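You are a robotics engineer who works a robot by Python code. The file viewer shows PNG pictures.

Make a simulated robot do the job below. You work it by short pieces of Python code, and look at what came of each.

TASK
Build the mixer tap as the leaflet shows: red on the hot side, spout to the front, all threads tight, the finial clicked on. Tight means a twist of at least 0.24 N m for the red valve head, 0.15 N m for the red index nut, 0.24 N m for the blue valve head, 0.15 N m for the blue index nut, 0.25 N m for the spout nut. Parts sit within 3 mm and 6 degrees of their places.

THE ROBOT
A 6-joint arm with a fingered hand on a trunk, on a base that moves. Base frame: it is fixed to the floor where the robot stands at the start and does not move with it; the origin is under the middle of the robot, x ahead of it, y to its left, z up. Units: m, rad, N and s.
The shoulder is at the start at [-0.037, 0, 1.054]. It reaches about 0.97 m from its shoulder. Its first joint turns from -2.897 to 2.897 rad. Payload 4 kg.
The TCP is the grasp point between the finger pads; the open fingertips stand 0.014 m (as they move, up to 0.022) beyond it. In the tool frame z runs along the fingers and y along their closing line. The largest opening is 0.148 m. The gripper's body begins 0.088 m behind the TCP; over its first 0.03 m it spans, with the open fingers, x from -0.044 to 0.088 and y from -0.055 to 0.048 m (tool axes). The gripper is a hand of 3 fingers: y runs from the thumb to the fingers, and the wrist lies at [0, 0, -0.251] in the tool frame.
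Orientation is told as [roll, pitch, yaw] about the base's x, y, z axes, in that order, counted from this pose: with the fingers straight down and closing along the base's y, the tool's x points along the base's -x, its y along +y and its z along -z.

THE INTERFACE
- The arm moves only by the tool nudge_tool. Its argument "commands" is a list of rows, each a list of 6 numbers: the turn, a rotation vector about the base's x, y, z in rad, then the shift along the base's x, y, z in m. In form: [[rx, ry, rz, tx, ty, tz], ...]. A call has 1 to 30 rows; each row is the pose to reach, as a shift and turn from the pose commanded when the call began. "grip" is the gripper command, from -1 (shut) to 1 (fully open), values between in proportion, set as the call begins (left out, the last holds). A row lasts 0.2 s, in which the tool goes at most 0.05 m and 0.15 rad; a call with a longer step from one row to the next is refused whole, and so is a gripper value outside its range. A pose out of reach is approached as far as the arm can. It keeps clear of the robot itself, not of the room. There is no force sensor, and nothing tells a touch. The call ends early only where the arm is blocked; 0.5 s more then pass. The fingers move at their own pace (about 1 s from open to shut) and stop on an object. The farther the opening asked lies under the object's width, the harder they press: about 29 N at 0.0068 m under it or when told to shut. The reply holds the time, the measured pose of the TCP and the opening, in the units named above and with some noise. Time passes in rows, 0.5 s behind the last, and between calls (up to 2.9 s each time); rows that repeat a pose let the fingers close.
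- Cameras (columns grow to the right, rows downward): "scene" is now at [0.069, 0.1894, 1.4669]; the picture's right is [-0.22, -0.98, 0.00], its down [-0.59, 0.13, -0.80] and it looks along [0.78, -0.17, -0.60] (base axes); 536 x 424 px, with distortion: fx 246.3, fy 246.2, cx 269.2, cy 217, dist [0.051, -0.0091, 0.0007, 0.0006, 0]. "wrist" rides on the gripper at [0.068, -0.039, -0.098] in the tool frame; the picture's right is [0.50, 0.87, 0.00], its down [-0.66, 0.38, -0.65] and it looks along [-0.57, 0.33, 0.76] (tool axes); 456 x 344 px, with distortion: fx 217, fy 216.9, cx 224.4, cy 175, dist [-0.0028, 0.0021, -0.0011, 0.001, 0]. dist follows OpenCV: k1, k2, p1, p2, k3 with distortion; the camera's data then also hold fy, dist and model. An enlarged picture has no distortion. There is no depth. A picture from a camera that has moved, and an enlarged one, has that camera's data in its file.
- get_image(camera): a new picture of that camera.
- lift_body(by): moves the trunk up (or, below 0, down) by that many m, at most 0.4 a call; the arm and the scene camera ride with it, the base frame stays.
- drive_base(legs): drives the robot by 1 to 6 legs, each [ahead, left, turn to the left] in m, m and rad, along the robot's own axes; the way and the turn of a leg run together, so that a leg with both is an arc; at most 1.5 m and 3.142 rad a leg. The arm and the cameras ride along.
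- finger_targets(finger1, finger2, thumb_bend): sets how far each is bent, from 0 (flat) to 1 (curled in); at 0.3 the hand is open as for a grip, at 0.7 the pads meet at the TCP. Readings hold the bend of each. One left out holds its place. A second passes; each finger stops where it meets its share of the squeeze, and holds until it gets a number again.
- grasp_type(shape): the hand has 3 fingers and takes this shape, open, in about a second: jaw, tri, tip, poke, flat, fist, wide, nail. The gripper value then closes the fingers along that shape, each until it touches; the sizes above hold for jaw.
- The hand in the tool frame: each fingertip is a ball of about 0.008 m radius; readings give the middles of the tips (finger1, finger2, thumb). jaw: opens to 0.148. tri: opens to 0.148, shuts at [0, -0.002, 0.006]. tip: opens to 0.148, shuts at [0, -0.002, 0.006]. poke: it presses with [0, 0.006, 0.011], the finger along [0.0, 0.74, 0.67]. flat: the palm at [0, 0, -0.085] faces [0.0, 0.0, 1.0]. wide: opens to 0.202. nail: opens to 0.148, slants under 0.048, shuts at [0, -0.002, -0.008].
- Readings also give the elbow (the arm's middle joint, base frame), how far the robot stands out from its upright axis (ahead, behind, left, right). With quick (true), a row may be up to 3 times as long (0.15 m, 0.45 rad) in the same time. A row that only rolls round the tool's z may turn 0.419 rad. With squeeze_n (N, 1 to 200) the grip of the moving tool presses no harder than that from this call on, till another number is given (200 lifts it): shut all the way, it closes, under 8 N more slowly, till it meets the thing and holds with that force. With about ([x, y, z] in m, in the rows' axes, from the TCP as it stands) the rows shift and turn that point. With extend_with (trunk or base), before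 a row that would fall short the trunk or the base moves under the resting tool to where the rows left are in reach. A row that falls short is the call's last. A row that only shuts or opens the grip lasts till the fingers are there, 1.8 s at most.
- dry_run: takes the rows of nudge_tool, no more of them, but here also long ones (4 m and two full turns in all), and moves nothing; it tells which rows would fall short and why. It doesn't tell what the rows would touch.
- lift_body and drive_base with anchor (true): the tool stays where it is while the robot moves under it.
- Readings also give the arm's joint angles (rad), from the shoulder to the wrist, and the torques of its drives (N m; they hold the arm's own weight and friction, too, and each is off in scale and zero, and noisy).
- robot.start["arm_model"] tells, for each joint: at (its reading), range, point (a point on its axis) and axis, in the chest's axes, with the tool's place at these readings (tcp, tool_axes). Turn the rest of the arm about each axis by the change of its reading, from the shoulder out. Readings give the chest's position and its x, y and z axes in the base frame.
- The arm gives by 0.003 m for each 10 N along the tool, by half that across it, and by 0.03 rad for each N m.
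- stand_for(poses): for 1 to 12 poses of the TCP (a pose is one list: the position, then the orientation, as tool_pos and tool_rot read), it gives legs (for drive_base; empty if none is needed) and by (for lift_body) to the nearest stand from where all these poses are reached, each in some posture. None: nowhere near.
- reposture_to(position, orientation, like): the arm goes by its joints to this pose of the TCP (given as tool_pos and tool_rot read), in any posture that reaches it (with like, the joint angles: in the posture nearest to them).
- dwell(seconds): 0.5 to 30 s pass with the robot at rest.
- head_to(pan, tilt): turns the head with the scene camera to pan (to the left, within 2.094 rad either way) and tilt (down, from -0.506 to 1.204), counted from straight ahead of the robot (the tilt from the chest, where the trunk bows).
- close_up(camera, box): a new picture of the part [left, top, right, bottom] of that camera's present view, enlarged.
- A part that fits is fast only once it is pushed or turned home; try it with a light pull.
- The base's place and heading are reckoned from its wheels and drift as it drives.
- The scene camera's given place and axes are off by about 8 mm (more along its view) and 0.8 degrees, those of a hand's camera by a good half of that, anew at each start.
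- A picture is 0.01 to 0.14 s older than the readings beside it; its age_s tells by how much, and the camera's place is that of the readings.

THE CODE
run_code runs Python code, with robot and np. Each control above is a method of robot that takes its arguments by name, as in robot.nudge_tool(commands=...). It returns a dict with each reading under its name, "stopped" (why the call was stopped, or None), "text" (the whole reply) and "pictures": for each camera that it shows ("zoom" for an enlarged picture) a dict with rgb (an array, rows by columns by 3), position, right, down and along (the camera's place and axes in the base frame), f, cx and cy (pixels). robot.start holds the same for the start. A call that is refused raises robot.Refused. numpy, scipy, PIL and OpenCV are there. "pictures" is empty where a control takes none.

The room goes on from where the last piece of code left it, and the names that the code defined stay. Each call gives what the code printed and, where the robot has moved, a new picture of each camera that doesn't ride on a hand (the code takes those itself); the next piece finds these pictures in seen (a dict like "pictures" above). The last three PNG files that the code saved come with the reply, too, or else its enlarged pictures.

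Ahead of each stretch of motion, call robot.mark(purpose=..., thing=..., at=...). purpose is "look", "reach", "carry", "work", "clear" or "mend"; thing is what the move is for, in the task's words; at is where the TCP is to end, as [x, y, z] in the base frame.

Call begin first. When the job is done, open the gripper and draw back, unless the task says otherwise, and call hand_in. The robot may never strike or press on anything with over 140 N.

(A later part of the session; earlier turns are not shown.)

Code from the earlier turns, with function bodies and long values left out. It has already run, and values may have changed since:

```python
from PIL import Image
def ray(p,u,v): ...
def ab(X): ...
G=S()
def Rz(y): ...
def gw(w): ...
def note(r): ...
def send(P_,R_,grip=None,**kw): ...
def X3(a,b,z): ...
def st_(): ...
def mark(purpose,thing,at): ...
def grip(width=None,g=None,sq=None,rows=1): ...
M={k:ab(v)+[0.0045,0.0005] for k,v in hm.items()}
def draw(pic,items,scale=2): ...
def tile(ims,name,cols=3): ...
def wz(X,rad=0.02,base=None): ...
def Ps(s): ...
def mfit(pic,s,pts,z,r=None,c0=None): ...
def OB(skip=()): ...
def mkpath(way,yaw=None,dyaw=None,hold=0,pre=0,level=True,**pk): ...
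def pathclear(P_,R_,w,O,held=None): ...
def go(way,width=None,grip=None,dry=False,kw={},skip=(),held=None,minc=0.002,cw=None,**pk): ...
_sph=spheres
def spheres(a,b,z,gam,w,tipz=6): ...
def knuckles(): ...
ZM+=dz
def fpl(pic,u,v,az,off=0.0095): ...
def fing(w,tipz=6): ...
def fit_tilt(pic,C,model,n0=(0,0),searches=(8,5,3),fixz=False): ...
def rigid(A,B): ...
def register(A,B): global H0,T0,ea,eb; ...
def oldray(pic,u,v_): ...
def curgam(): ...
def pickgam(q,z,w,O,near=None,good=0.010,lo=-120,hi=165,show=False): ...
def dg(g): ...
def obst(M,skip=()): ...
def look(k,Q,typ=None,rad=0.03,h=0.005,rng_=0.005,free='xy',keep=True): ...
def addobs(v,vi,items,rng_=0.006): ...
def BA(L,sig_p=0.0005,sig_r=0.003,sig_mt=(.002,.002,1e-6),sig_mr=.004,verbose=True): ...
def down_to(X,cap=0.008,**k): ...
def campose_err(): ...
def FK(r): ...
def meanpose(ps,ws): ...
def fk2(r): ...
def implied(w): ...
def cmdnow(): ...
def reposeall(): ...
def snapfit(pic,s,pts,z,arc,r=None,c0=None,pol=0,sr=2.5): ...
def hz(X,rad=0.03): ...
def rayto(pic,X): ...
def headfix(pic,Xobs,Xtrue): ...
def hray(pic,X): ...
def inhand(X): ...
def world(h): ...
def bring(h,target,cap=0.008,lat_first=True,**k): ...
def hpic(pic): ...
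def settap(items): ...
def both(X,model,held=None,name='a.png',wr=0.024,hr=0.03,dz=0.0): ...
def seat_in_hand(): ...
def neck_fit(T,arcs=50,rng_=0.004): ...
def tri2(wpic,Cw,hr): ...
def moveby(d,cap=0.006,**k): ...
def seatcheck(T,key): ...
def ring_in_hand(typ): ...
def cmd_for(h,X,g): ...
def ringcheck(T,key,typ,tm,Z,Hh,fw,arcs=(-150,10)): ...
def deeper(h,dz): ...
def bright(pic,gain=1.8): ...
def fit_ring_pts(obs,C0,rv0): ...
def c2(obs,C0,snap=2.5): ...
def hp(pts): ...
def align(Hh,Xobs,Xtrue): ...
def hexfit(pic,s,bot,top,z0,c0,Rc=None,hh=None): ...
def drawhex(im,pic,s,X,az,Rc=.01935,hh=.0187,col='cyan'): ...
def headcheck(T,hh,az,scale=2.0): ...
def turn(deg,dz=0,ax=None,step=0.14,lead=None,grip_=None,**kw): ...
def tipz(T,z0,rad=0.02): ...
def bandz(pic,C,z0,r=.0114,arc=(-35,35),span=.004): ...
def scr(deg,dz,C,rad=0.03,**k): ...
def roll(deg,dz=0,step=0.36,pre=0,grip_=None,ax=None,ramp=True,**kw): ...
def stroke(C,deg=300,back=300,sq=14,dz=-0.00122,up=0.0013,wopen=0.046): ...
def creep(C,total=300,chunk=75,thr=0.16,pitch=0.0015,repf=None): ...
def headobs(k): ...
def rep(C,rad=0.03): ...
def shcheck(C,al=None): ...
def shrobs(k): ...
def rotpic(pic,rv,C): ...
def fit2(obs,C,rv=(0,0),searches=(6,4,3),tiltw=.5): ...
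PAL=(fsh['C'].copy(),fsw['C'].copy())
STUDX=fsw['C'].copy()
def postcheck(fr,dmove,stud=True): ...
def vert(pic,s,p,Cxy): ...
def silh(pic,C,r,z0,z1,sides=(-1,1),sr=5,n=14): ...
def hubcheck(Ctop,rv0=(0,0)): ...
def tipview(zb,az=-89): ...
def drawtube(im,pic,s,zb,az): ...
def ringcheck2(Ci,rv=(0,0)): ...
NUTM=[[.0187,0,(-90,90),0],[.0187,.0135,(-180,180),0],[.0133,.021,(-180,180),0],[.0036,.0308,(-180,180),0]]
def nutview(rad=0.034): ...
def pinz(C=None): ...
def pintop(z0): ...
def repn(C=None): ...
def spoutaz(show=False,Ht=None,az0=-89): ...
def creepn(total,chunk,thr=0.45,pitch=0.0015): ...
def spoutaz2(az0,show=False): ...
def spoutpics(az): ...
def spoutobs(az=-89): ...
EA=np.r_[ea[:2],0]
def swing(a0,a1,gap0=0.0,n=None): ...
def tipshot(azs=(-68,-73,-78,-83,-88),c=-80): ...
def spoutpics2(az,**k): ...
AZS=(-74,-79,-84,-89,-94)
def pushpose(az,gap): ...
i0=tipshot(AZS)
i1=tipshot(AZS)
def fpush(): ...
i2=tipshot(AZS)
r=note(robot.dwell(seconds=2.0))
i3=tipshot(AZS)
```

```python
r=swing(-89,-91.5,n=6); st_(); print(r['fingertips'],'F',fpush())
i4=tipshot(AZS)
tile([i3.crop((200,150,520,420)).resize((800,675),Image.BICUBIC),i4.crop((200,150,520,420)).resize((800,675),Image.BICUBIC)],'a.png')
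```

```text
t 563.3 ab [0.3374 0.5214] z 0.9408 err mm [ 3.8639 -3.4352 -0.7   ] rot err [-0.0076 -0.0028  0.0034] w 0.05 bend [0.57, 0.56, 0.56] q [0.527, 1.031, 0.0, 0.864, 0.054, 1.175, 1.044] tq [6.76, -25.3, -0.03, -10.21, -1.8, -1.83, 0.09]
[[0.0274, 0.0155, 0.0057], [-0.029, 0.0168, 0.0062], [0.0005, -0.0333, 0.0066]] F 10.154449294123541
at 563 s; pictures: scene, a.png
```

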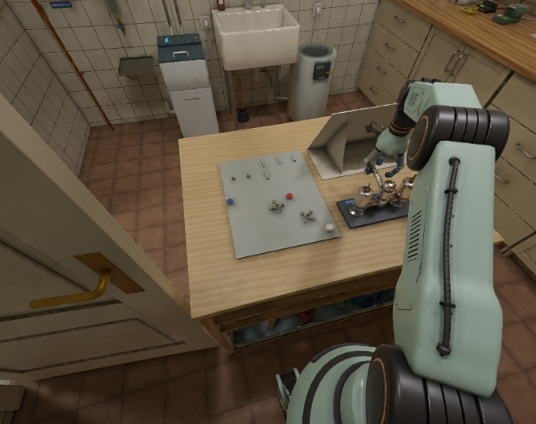

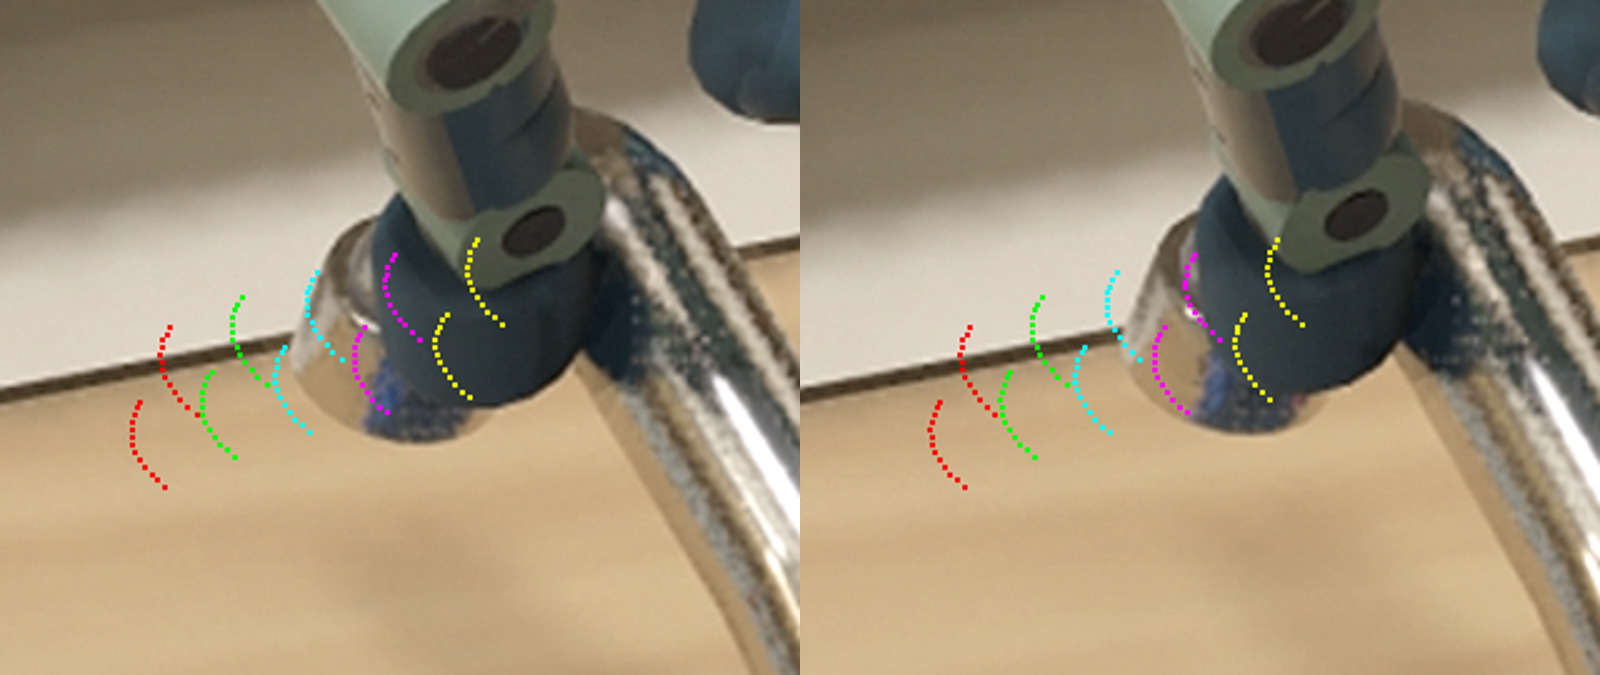

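```python
r=swing(-91.5,-95,n=8); st_(); print(r['fingertips'],'F',fpush())
i5=tipshot(AZS)
tile([i4.crop((200,150,520,420)).resize((800,675),Image.BICUBIC),i5.crop((200,150,520,420)).resize((800,675),Image.BICUBIC)],'a.png')
```

```text
t 565.2 ab [0.3344 0.5222] z 0.9419 err mm [ 4.6446 -5.688   0.4   ] rot err [-0.003  -0.0079  0.0034] w 0.0502 bend [0.57, 0.56, 0.56] q [0.532, 1.037, 0.0, 0.857, 0.051, 1.182, 1.101] tq [8.99, -25.86, -0.06, -9.47, -2.17, -1.89, 0.06]
[[0.0274, 0.0155, 0.0057], [-0.029, 0.0168, 0.0062], [0.0005, -0.0333, 0.0066]] F 11.383833571905187
at 565 s; pictures: scene, a.png
```

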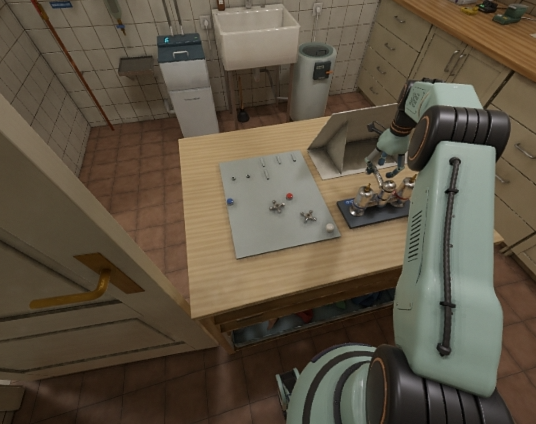

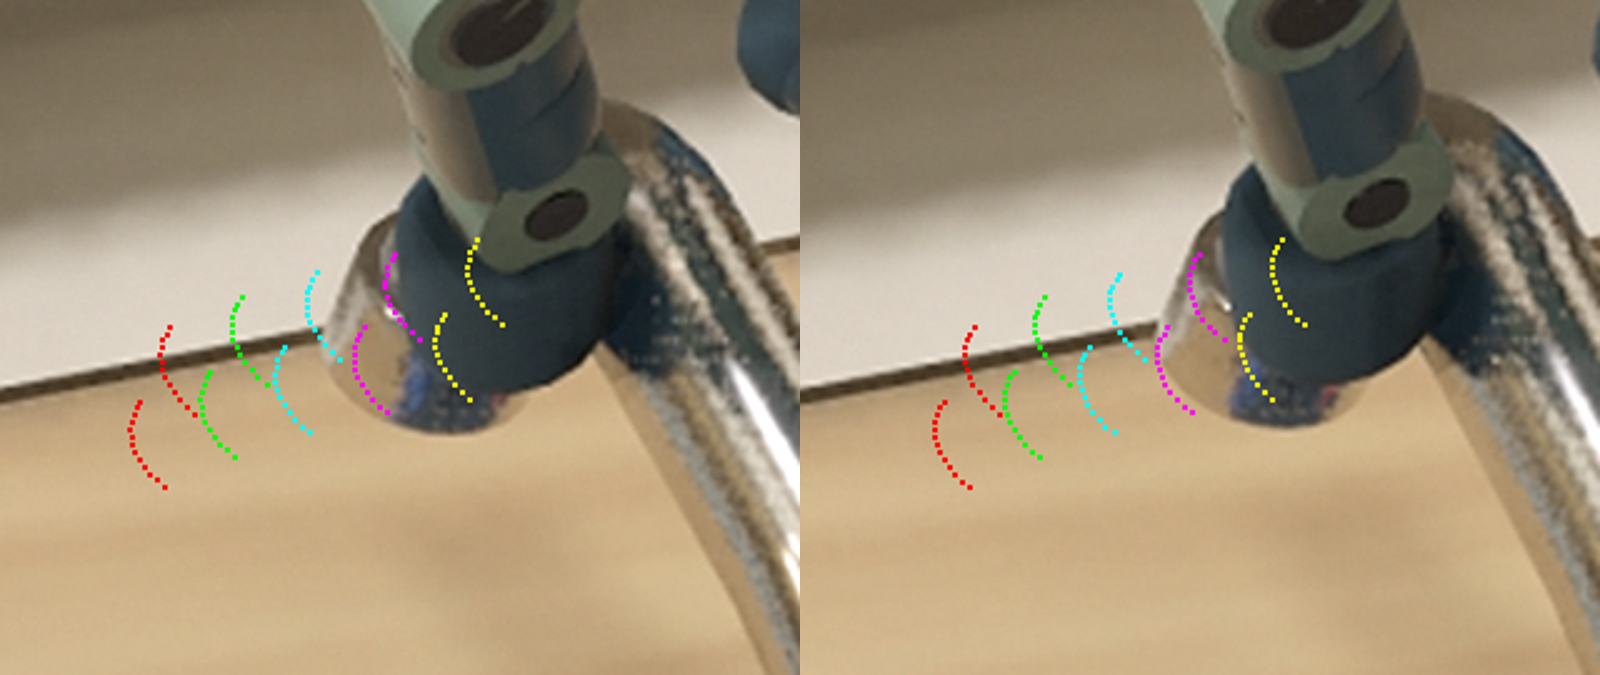

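```python
r=swing(-95,-86,n=4); st_(); print(r['fingertips'],'F',fpush())
spoutpics2(-89,azs=AZS)
```

```text
t 566.5 ab [0.3446 0.5192] z 0.9412 err mm [ 2.4974 -2.7906 -0.3   ] rot err [-0.0025 -0.0016 -0.0026] w 0.0466 bend [0.57, 0.56, 0.58] q [0.518, 1.021, 0.0, 0.887, 0.051, 1.161, 0.965] tq [4.85, -24.34, 0.08, -8.25, -0.92, -0.64, -0.07]
[[0.0274, 0.0155, 0.0057], [-0.029, 0.0168, 0.0062], [-0.0004, -0.0288, 0.0055]] F 4.578230686407074
at 566 s; pictures: scene, b.png
```

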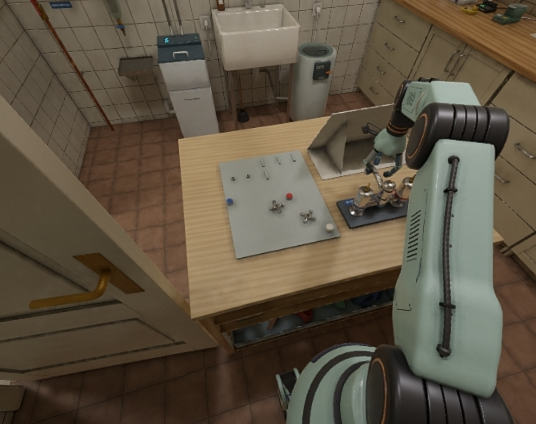

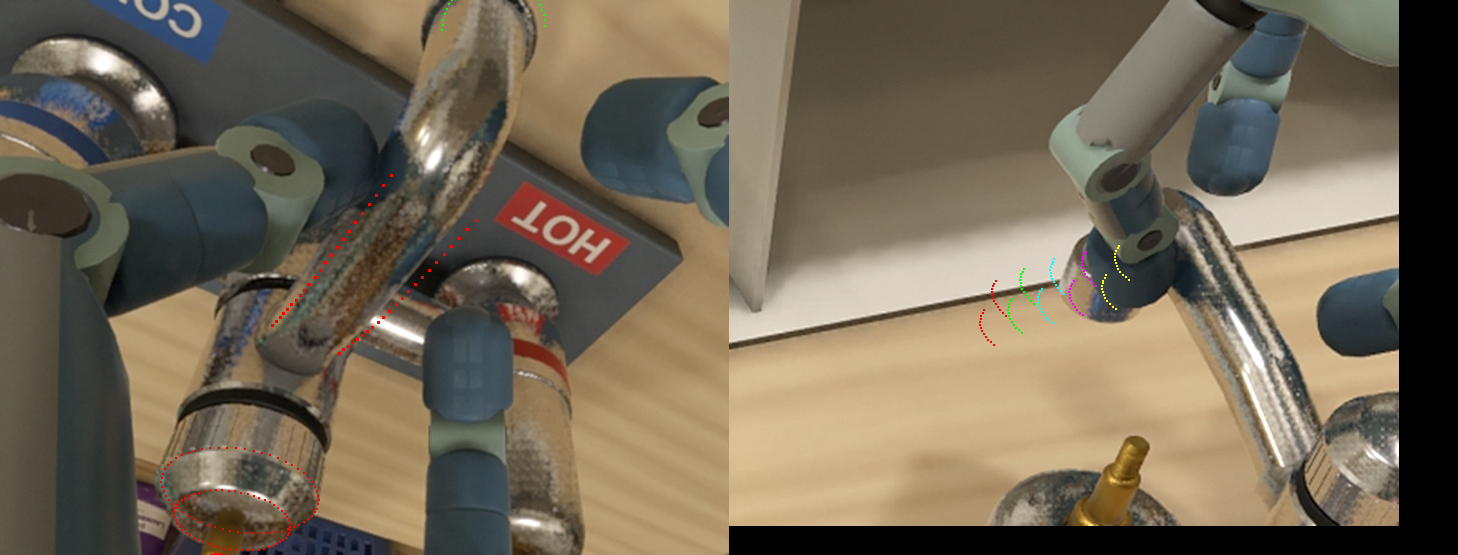

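```python
r=swing(-86,-96.5,n=12); st_(); print(r['fingertips'],'F',fpush())
i6=tipshot(AZS)
tile([i5.crop((200,150,520,420)).resize((800,675),Image.BICUBIC),i6.crop((200,150,520,420)).resize((800,675),Image.BICUBIC)],'a.png')
```

```text
t 569.4 ab [0.331  0.5238] z 0.9426 err mm [ 4.8804 -4.265   1.1   ] rot err [ 0.0005 -0.0063  0.0056] w 0.051 bend [0.57, 0.56, 0.55] q [0.538, 1.042, 0.0, 0.841, 0.051, 1.192, 1.124] tq [7.85, -23.82, 0.41, -8.97, -2.02, -1.84, 0.12]
[[0.0274, 0.0155, 0.0057], [-0.029, 0.0168, 0.0062], [0.0001, -0.0359, 0.0067]] F 10.81292083182525
at 569 s; pictures: scene, a.png
```

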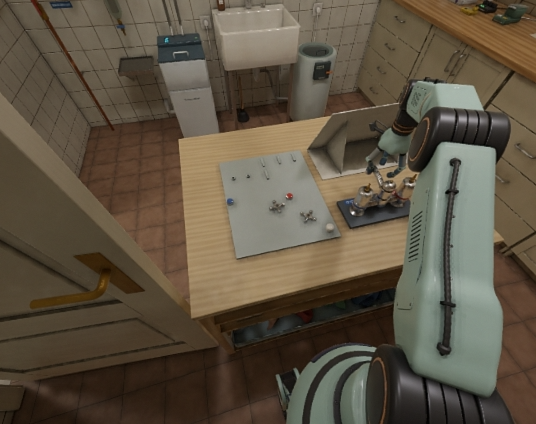

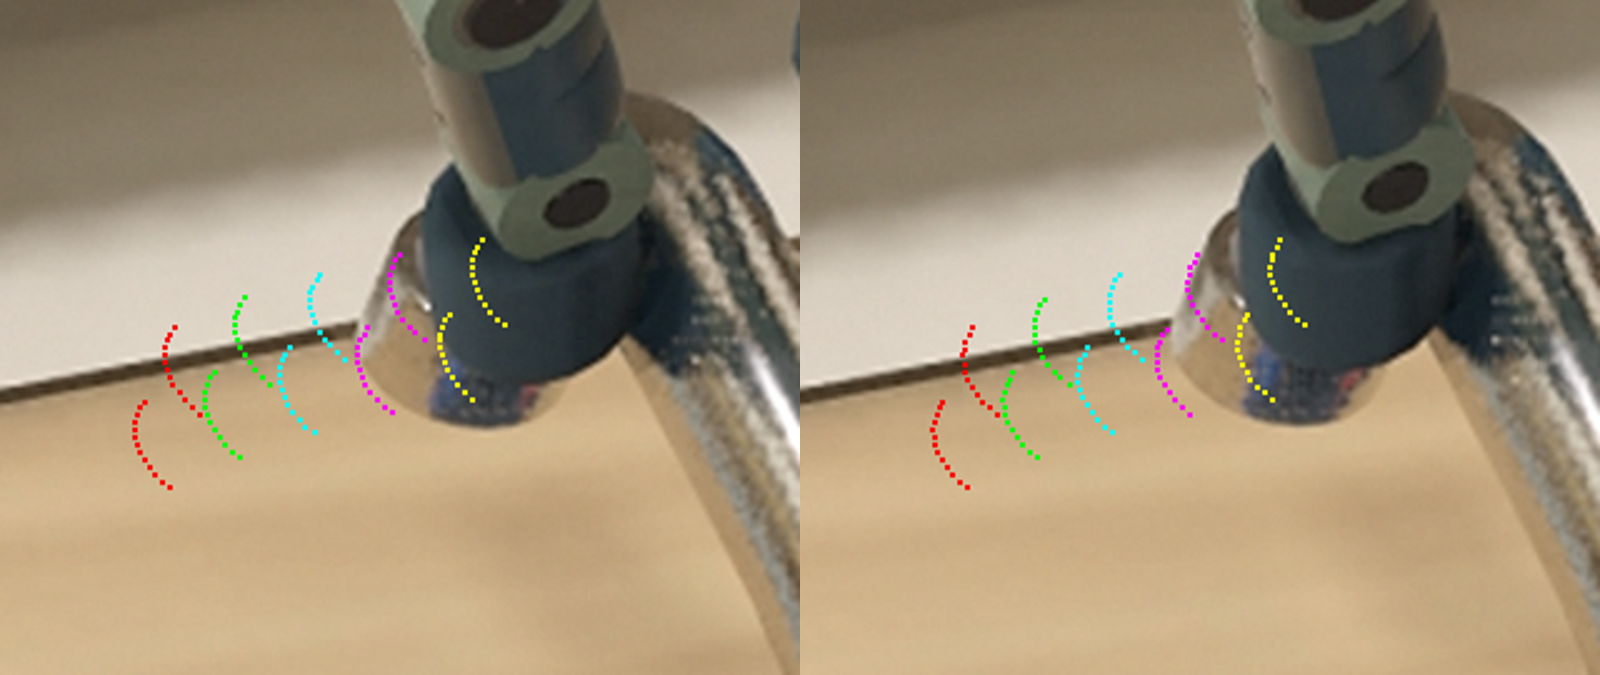

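```python
r=swing(-96.5,-98.2,n=5); print('F',fpush()); i7=tipshot(AZS)
R0_=G.cR.copy(); P_=[pushpose(a,0) for a in(-95,-91,-88,-87)]; R_=[Rz(np.radians(a+98.2))@R0_ for a in(-95,-91,-88,-87)]
r=send(P_,R_,gw(0.056)); st_(); print(r['fingertips'],'F',fpush())
i8=tipshot(AZS)
tile([i7.crop((200,150,520,420)).resize((800,675),Image.BICUBIC),i8.crop((200,150,520,420)).resize((800,675),Image.BICUBIC)],'a.png')
spoutpics2(-89,azs=AZS)
```

```text
F 13.961716299278162
t 571.9 ab [0.3406 0.5206] z 0.9418 err mm [ 2.394  -0.0315  0.3   ] rot err [-0.0016 -0.0069 -0.0032] w 0.0534 bend [0.55, 0.55, 0.56] q [0.52, 1.026, 0.0, 0.874, 0.049, 1.171, 0.984] tq [2.71, -23.91, 0.56, -7.51, -0.27, -0.09, -0.05]
[[0.0307, 0.0175, 0.0059], [-0.0308, 0.0178, 0.006], [0.0003, -0.0291, 0.0039]] F 1.3888379998112645
at 572 s; pictures: scene, a.png, b.png
```

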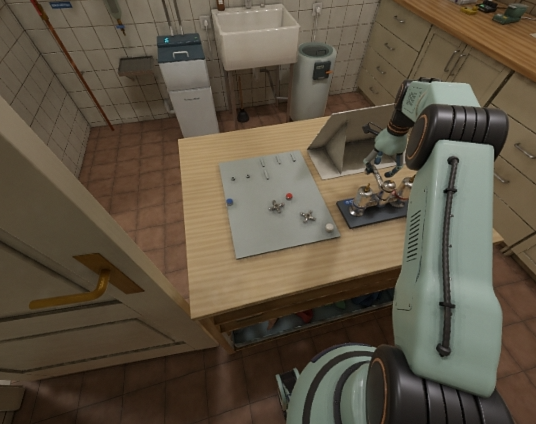

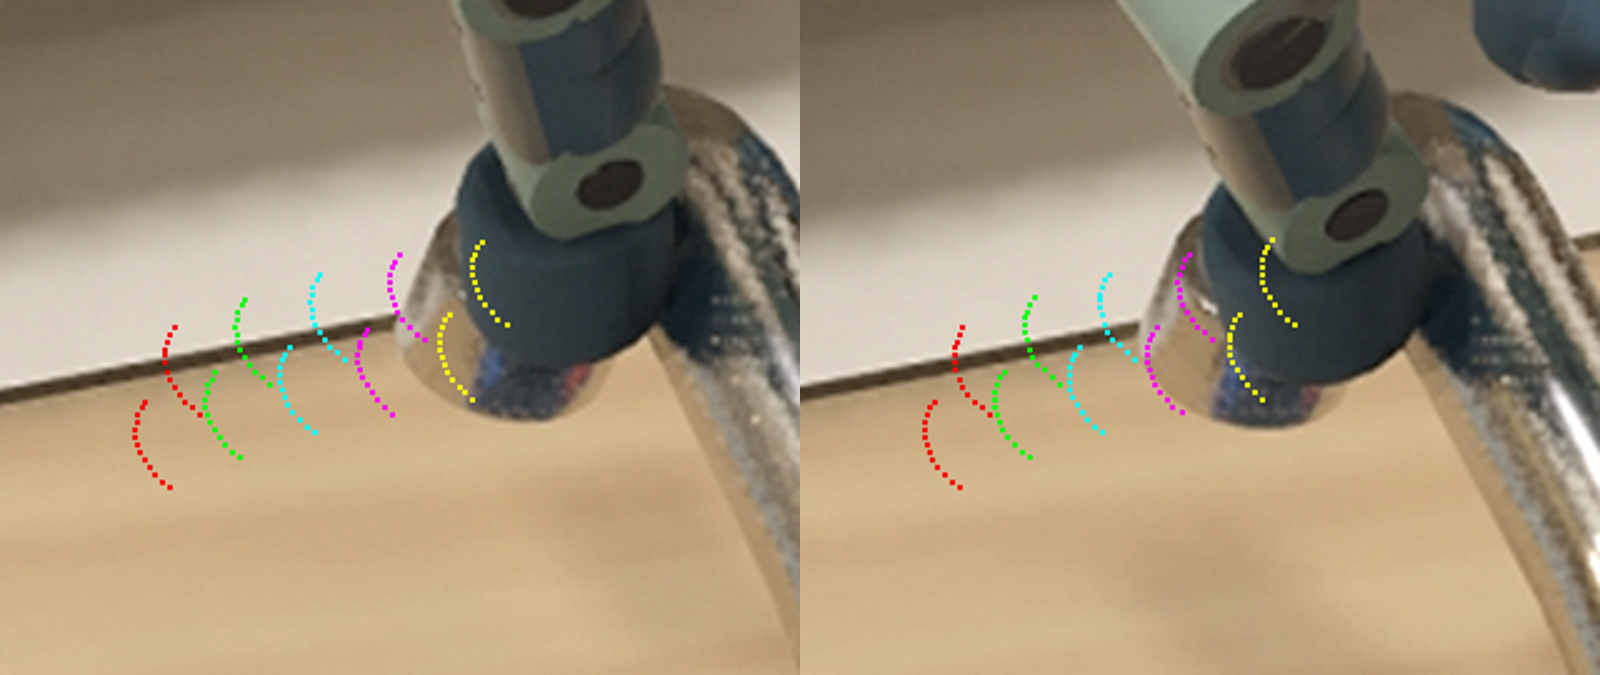

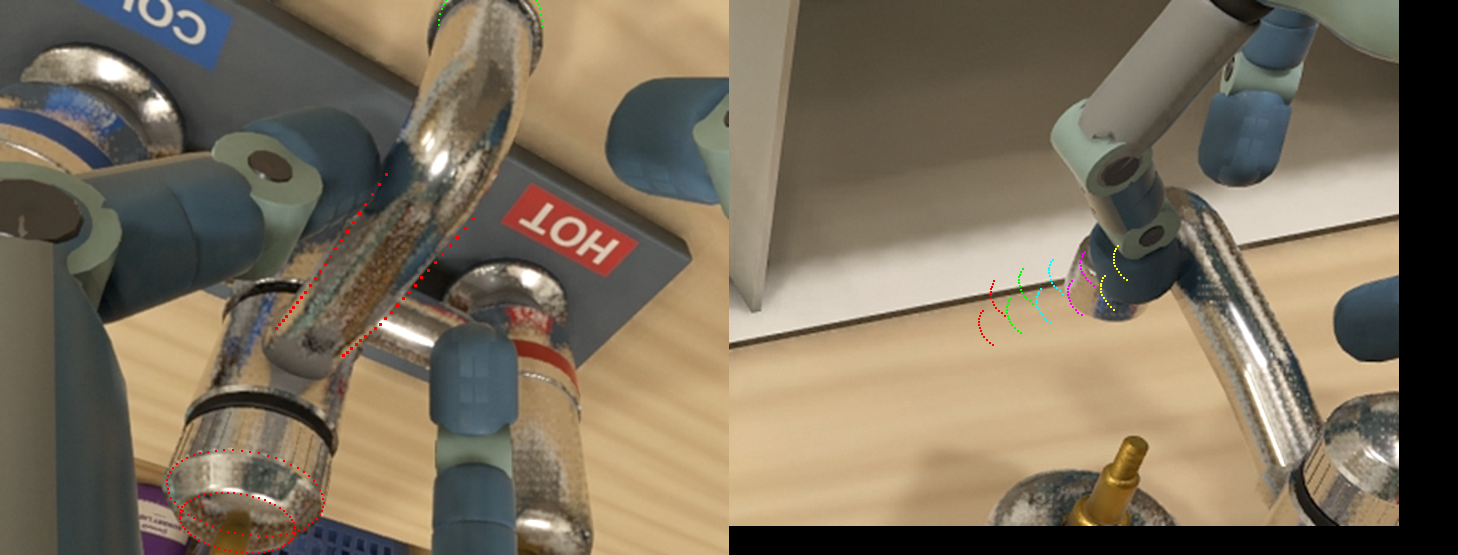

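```python
G.extra=[o for o in G.extra if o[0] not in('spout','nut')]+spoutobs(-89)
mark('work','spout nut',np.r_[STUDX[:2],0.954])
N0=np.r_[STUDX[:2]+[-.0006,0.0004],0.9538]
way=[(G.cp+EA*.004+[0,0,.002],0.004),(np.r_[(G.cp+EA*.004)[:2],0.993],0.02),(np.r_[N0[:2],0.993],0.03),(N0,0.012)]
r=go(way,dyaw=dg(-20),yaw_seg=[2],blend=0.010,vend=0.004,minc=-0.01,width=0.054); st_(); print((STUDX-cmdnow()[0])*1e3,r['fingertips'])
r=grip(g=-1,sq=22); pinz()
AX=G.cp+np.r_[(STUDX-cmdnow()[0])[:2]*0.5,0]
ims=[tipshot(AZS)]
for k in range(4):
    r=roll(-12,dz=-.00005,ax=AX,step=0.12,ramp=False); pinz(); ims.append(tipshot(AZS))
    if r['joint torques'][6]>0.55 or abs(r['tool_pos'][2]-G.cp[2])>0.003: break
W_=Image.new('RGB',(340*5,300))
for i,im_ in enumerate(ims): W_.paste(im_.crop((220,150,560,450)),(340*i,0))
W_.save('a.png')
```

```text
rows 13 clear 0.3 mm ('spout', 12) 
t 574.9 ab [0.3496 0.6094] z 0.9548 err mm [1.1412 1.6071 1.    ] rot err [ 0.0008 -0.0035  0.    ] w 0.0533 bend [0.55, 0.55, 0.56] q [0.581, 0.759, 0.0, 1.382, 0.059, 0.929, 0.26] tq [1.6, -20.85, -0.12, -5.9, 0.04, -0.03, -0.04]
[-0.444  -1.2112 -4.7423] [[0.0307, 0.0175, 0.0059], [-0.0301, 0.0182, 0.0064], [0.0003, -0.0349, 0.0059]]
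gam -20 q7 0.258 bottom(hand) 0.9392 tcp z 0.9546 zerr 0.8 tq2 -21.1 tq7 0.00 yawerr 0.0000 w 0.0311
gam -32 q7 0.457 bottom(hand) 0.9391 tcp z 0.9544 zerr 0.7 tq2 -23.4 tq7 0.17 yawerr 0.0045 w 0.0310
gam -44 q7 0.665 bottom(hand) 0.9395 tcp z 0.9555 zerr 1.8 tq2 -23.1 tq7 0.32 yawerr 0.0049 w 0.0312
gam -56 q7 0.871 bottom(hand) 0.9400 tcp z 0.9555 zerr 1.9 tq2 -23.1 tq7 0.51 yawerr 0.0164 w 0.0307
gam -68 q7 1.080 bottom(hand) 0.9387 tcp z 0.9542 zerr 0.6 tq2 -21.5 tq7 0.61 yawerr 0.0188 w 0.0307
at 580 s; pictures: scene, a.png
```

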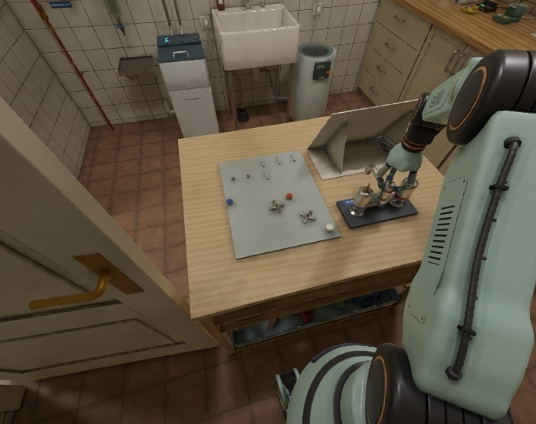

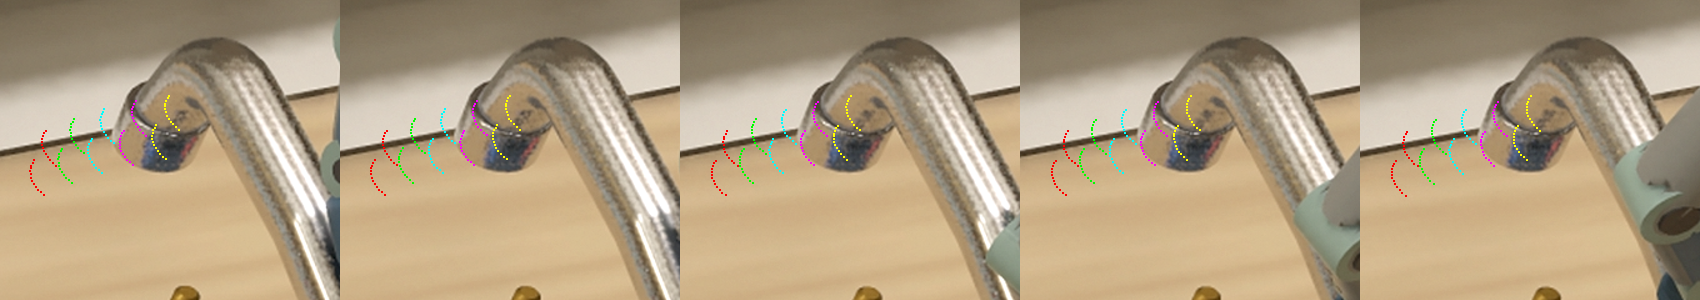

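```python
QF=X3(*M['finial'],ZM)
H1=hpic(hz(QF+[0,0,.012],0.02)); H2=hpic(hz(X3(*M['crossB'],ZM+.007),0.035)); H3=hpic(hz(X3(*M['crossA'],ZM+.007),0.035))
tile([draw(bright(H1,1.1),[],1.7),draw(bright(H2,1.2),[],1.7)],'a.png'); draw(bright(H3,1.2),[],2.2).save('b.png')
```

```text
at 580 s; pictures: a.png, b.png
```

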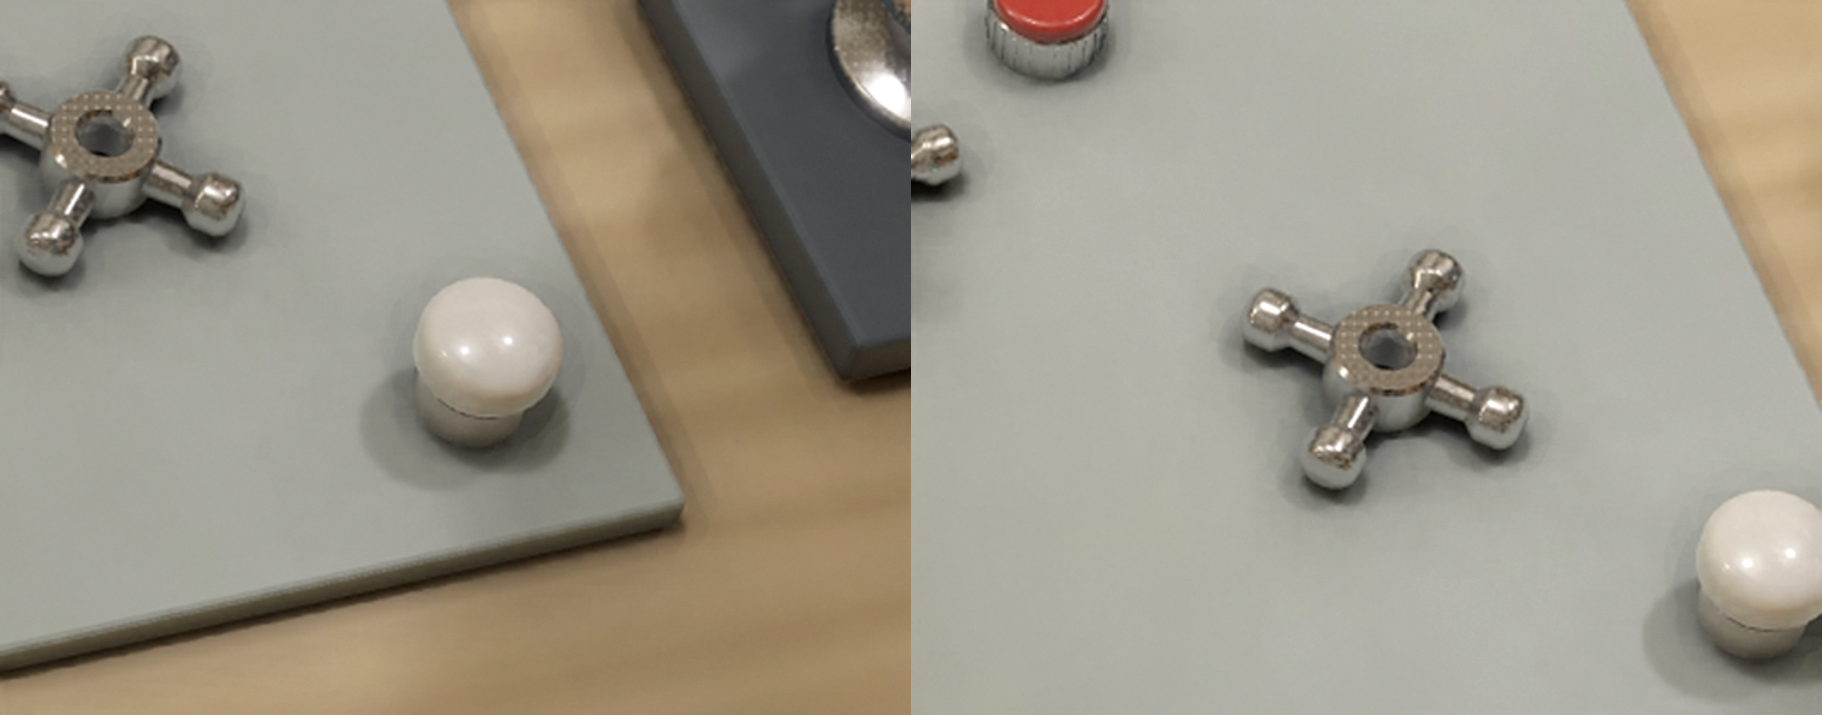

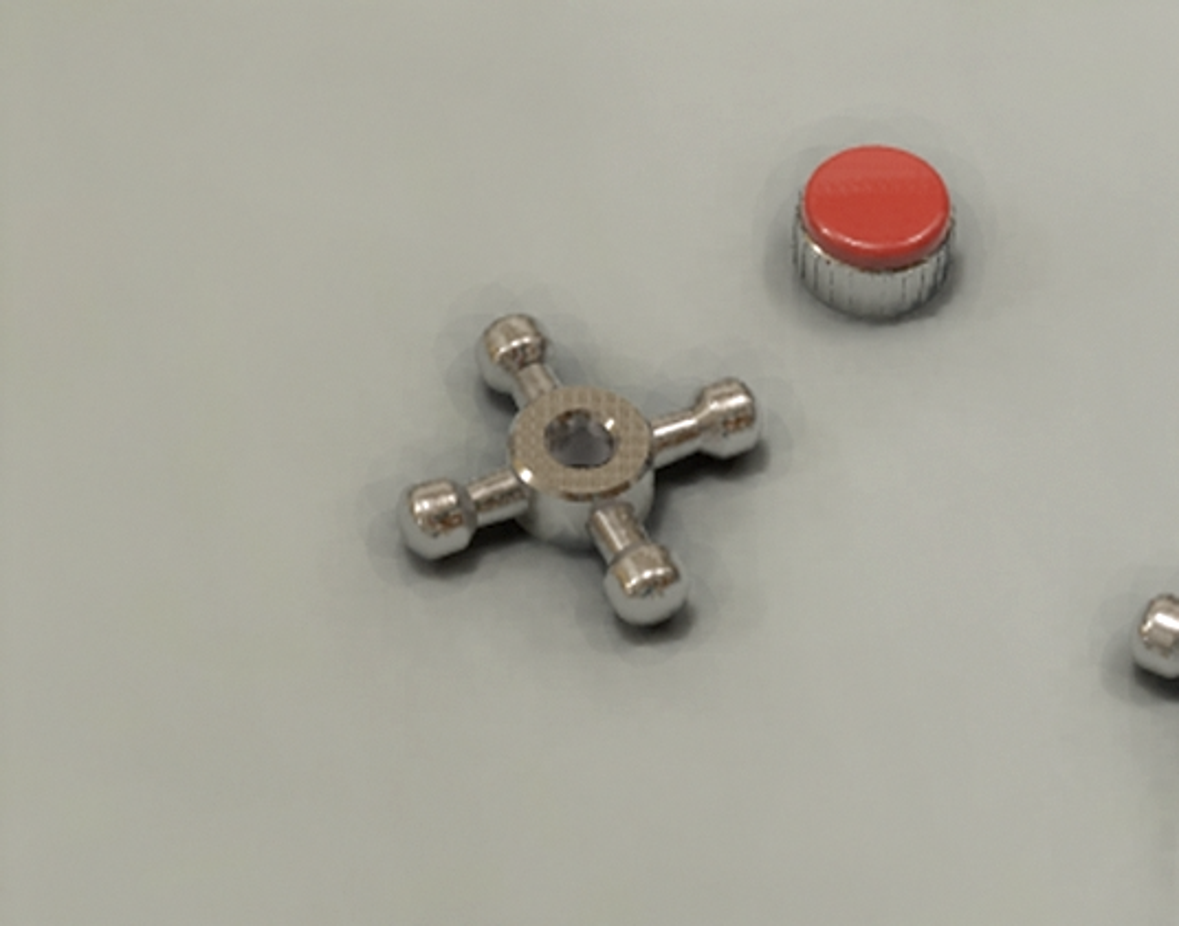

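```python
s=1.7
Cf,rf,e=mfit(H1,s,[(417,402),(428,428),(447,443),(472,449),(498,442),(516,428),(524,410)],ZM); print(ab(Cf),rf,e)
for nm,p,rr in (('seam',(478,418),rf),):
    pass
def ringz(pic,s,p,C,r):
    """height at which the ray meets the near side of a cylinder"""
    o,d=ray(pic,*Ps(s)(*p)); oc=o[:2]-C[:2]; A=d[:2]@d[:2]; B=2*oc@d[:2]; Cc=oc@oc-r*r; t=(-B-np.sqrt(B*B-4*A*Cc))/(2*A); return (o+t*d)[2]-ZM
print('seam',ringz(H1,s,(478,418),Cf,rf))
pxm=np.linalg.norm(Cf-H1['position'])/H1['f']/s; print('cap r',(563-414)/2*pxm)
print('cap centre',vert(H1,s,(488,347),Cf))
FINM=[[rf,0,(-90,90),0],[.0135,.0135,(-180,180),0],[.0135,.018,(-180,180),0],[.011,.023,(-180,180),0],[.005,.026,(-180,180),0]]
draw(bright(H1,1.1),[(Cf,FINM)],2.4).save('a.png')
```

```text
[0.557  0.6585] 0.010158048718757974 0.0004273080729874073
seam 0.01057158508191991
cap r 0.014764703494955912
cap centre (np.float64(0.019640701375366665), np.float64(0.00018913794221196869))
at 580 s; pictures: a.png
```

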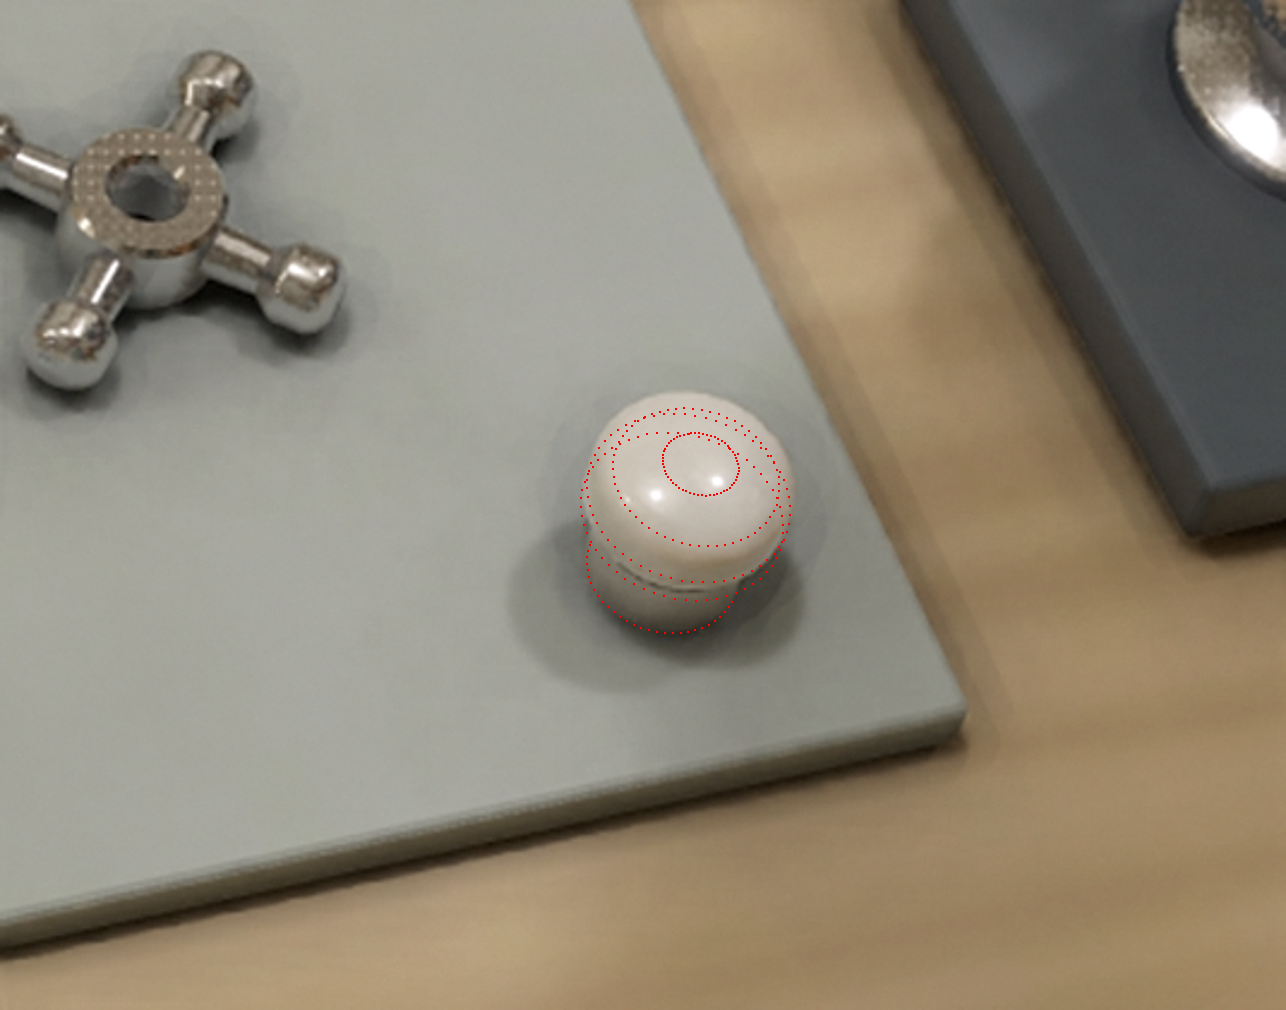

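```python
import inspect
s=robot.get_image(camera='scene')['pictures']['scene']
Image.fromarray(s['rgb'].astype(np.uint8)).resize((1072,848),Image.BICUBIC).save('a.png')
import os; print([f for f in os.listdir('.') if f.endswith('.png')][:200])
```

```text
['a.png', 'c.png', 'b.png']
spheres (a, b, z, gam, w, tipz=6)
at 580 s; pictures: a.png
```

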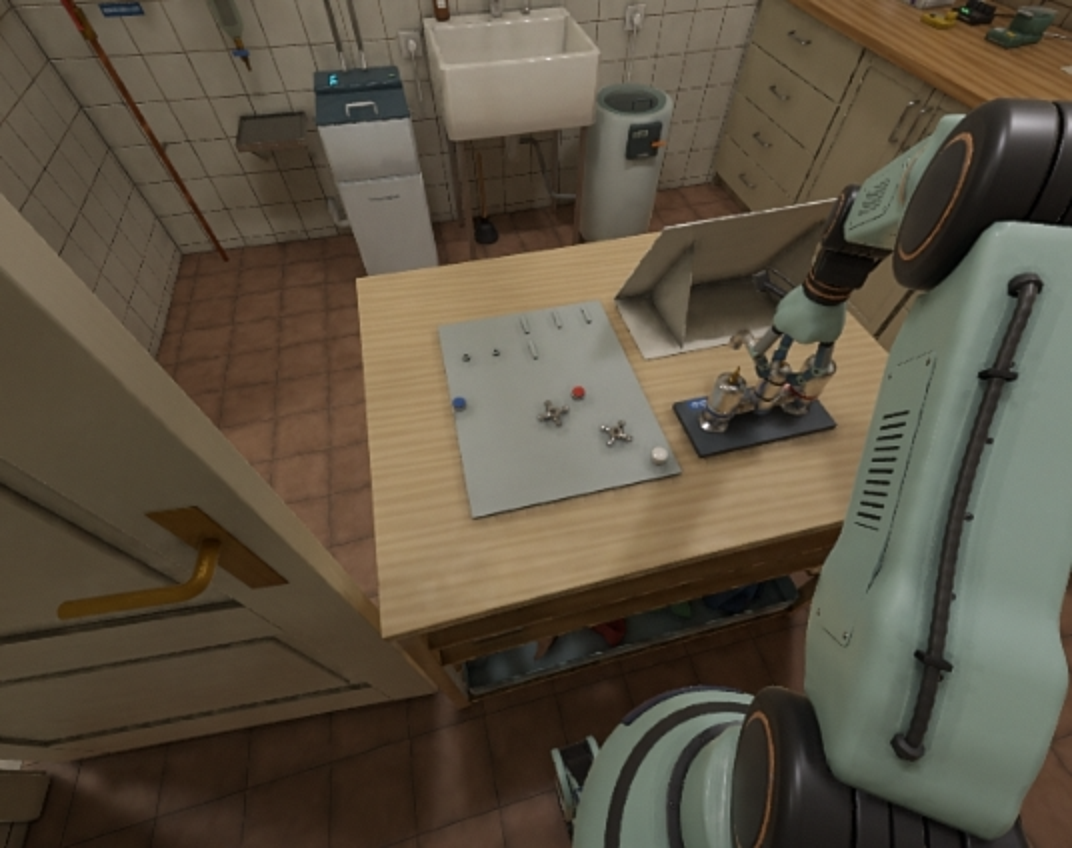

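```python
ims=[]
for k,h in (('finial',.014),('crossB',.007),('crossA',.007),('rednut',.008),('bluenut',.008)):
    p=hpic(hz(X3(*M[k],ZM+h),0.04)); ims.append(Image.fromarray(bright(p)['rgb'].astype(np.uint8)) if isinstance(bright(p),dict) else bright(p))
p=hpic(hz(X3(.351,.608,.95),0.11)); ims.append(Image.fromarray(p['rgb'].astype(np.uint8)))
tile(ims,'a.png')
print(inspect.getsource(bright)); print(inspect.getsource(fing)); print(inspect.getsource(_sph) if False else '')
print(G.last['text'])
```

```text
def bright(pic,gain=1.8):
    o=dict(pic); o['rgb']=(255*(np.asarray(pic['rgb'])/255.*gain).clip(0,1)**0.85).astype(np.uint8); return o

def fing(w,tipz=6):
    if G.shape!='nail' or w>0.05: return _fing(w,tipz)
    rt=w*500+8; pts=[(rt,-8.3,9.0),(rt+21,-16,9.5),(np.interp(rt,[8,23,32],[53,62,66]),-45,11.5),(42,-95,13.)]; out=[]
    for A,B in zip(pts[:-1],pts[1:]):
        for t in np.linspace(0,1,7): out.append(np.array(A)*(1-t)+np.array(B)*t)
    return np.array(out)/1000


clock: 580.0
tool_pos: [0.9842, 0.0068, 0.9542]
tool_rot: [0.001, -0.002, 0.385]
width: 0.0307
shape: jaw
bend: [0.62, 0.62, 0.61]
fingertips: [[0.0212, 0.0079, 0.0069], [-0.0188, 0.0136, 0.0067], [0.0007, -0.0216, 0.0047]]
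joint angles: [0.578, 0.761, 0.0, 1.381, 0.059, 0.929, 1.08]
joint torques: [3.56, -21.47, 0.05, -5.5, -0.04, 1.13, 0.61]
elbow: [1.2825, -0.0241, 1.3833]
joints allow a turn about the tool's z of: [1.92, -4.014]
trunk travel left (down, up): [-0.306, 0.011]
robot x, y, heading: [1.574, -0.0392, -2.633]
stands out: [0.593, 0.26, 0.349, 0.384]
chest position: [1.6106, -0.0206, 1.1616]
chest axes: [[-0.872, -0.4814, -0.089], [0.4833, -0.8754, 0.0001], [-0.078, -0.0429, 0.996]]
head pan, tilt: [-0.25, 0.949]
at 580 s; pictures: a.png
```

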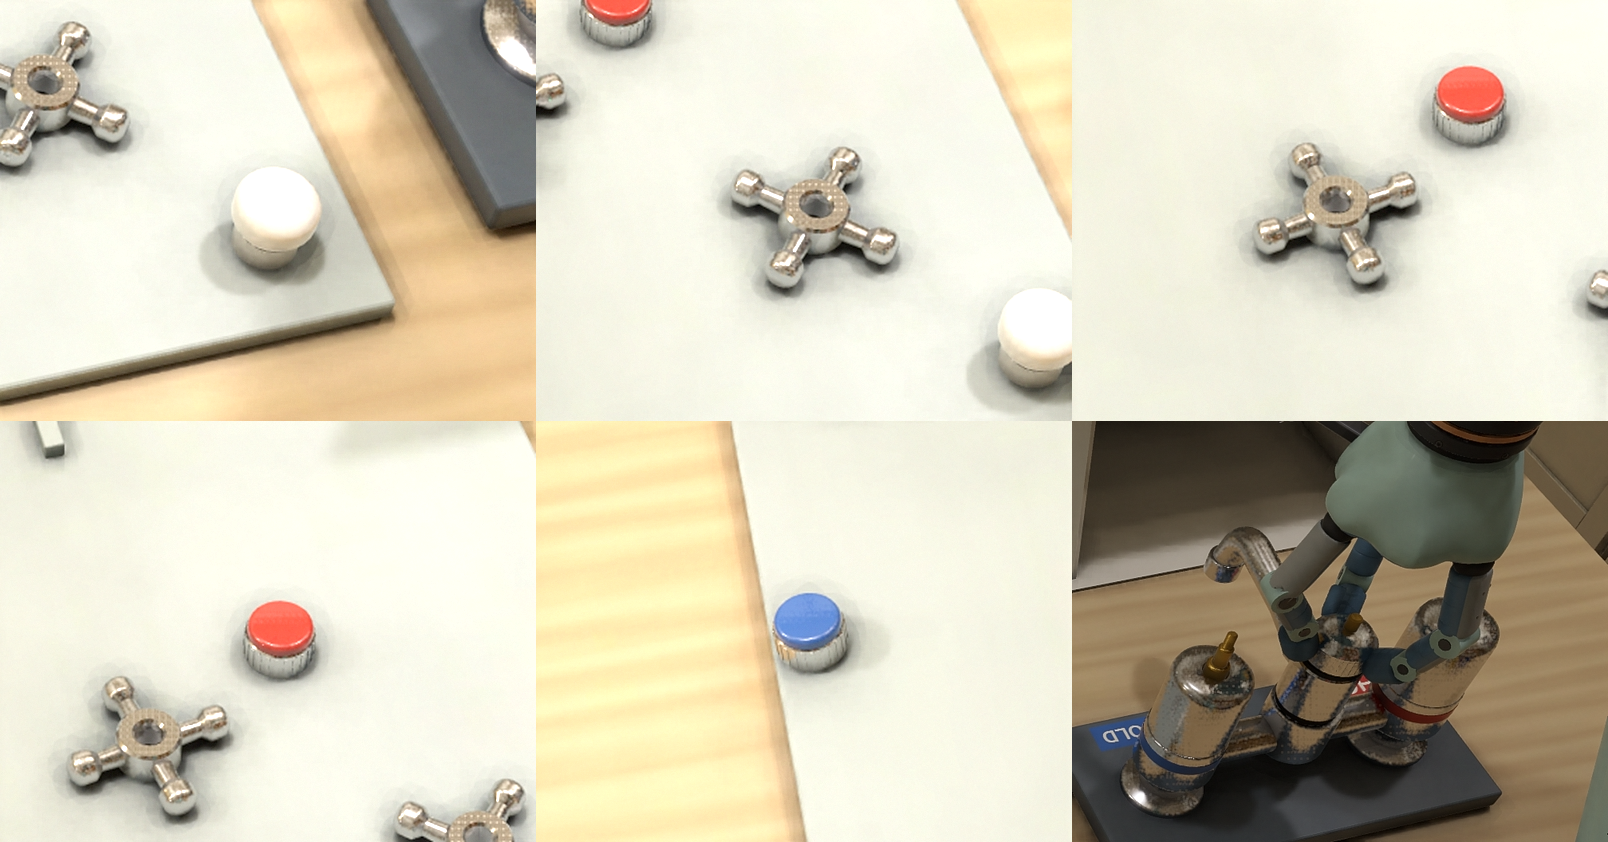

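```python
mark('clear','spout nut',[*STUDX[:2],0.995])
grip(width=0.05,sq=29)
qf=np.array([0.558,0.661])
T=X3(*qf,ZM+0.065)
mark('reach','finial',X3(*qf,ZM+0.025))
r=go([([G.cp[0],G.cp[1],1.005],0.02),(X3(0.52,0.655,1.005),0.045),(X3(*qf,0.96),0.04),(T,0.03)],dyaw=dg(-90),yaw_seg=[1,2],width=0.05,skip=('nut',),dry=True)
```

```text
rows 11 clear 11.2 mm ('tapblue', 3)
at 582 s; pictures: scene
```

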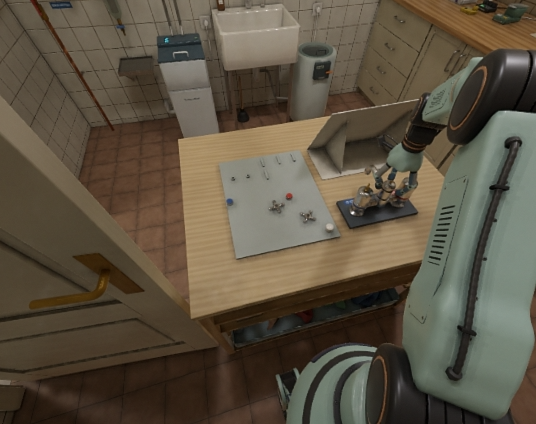

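```python
print(NUTM)
PINM=[[0.0036,0.0,(-180,180),0]]
w=wz([*STUDX[:2],0.962],0.022); H=hpic(hz([*STUDX[:2],0.962],0.03))
C=np.array([*STUDX[:2],0.9685])
tile([draw(bright(w,1.3),[(C,PINM)],1.6),draw(bright(align(H,*PAL),1.5),[(C,PINM)],1.4)],'a.png',2)
print(cmdnow()[0],G.cp)
```

```text
[[0.0187, 0, (-90, 90), 0], [0.0187, 0.0135, (-180, 180), 0], [0.0133, 0.021, (-180, 180), 0], [0.0036, 0.0308, (-180, 180), 0]]
[0.9865 0.0064 0.9535] [0.9848 0.0061 0.9536]
at 582 s; pictures: a.png
```

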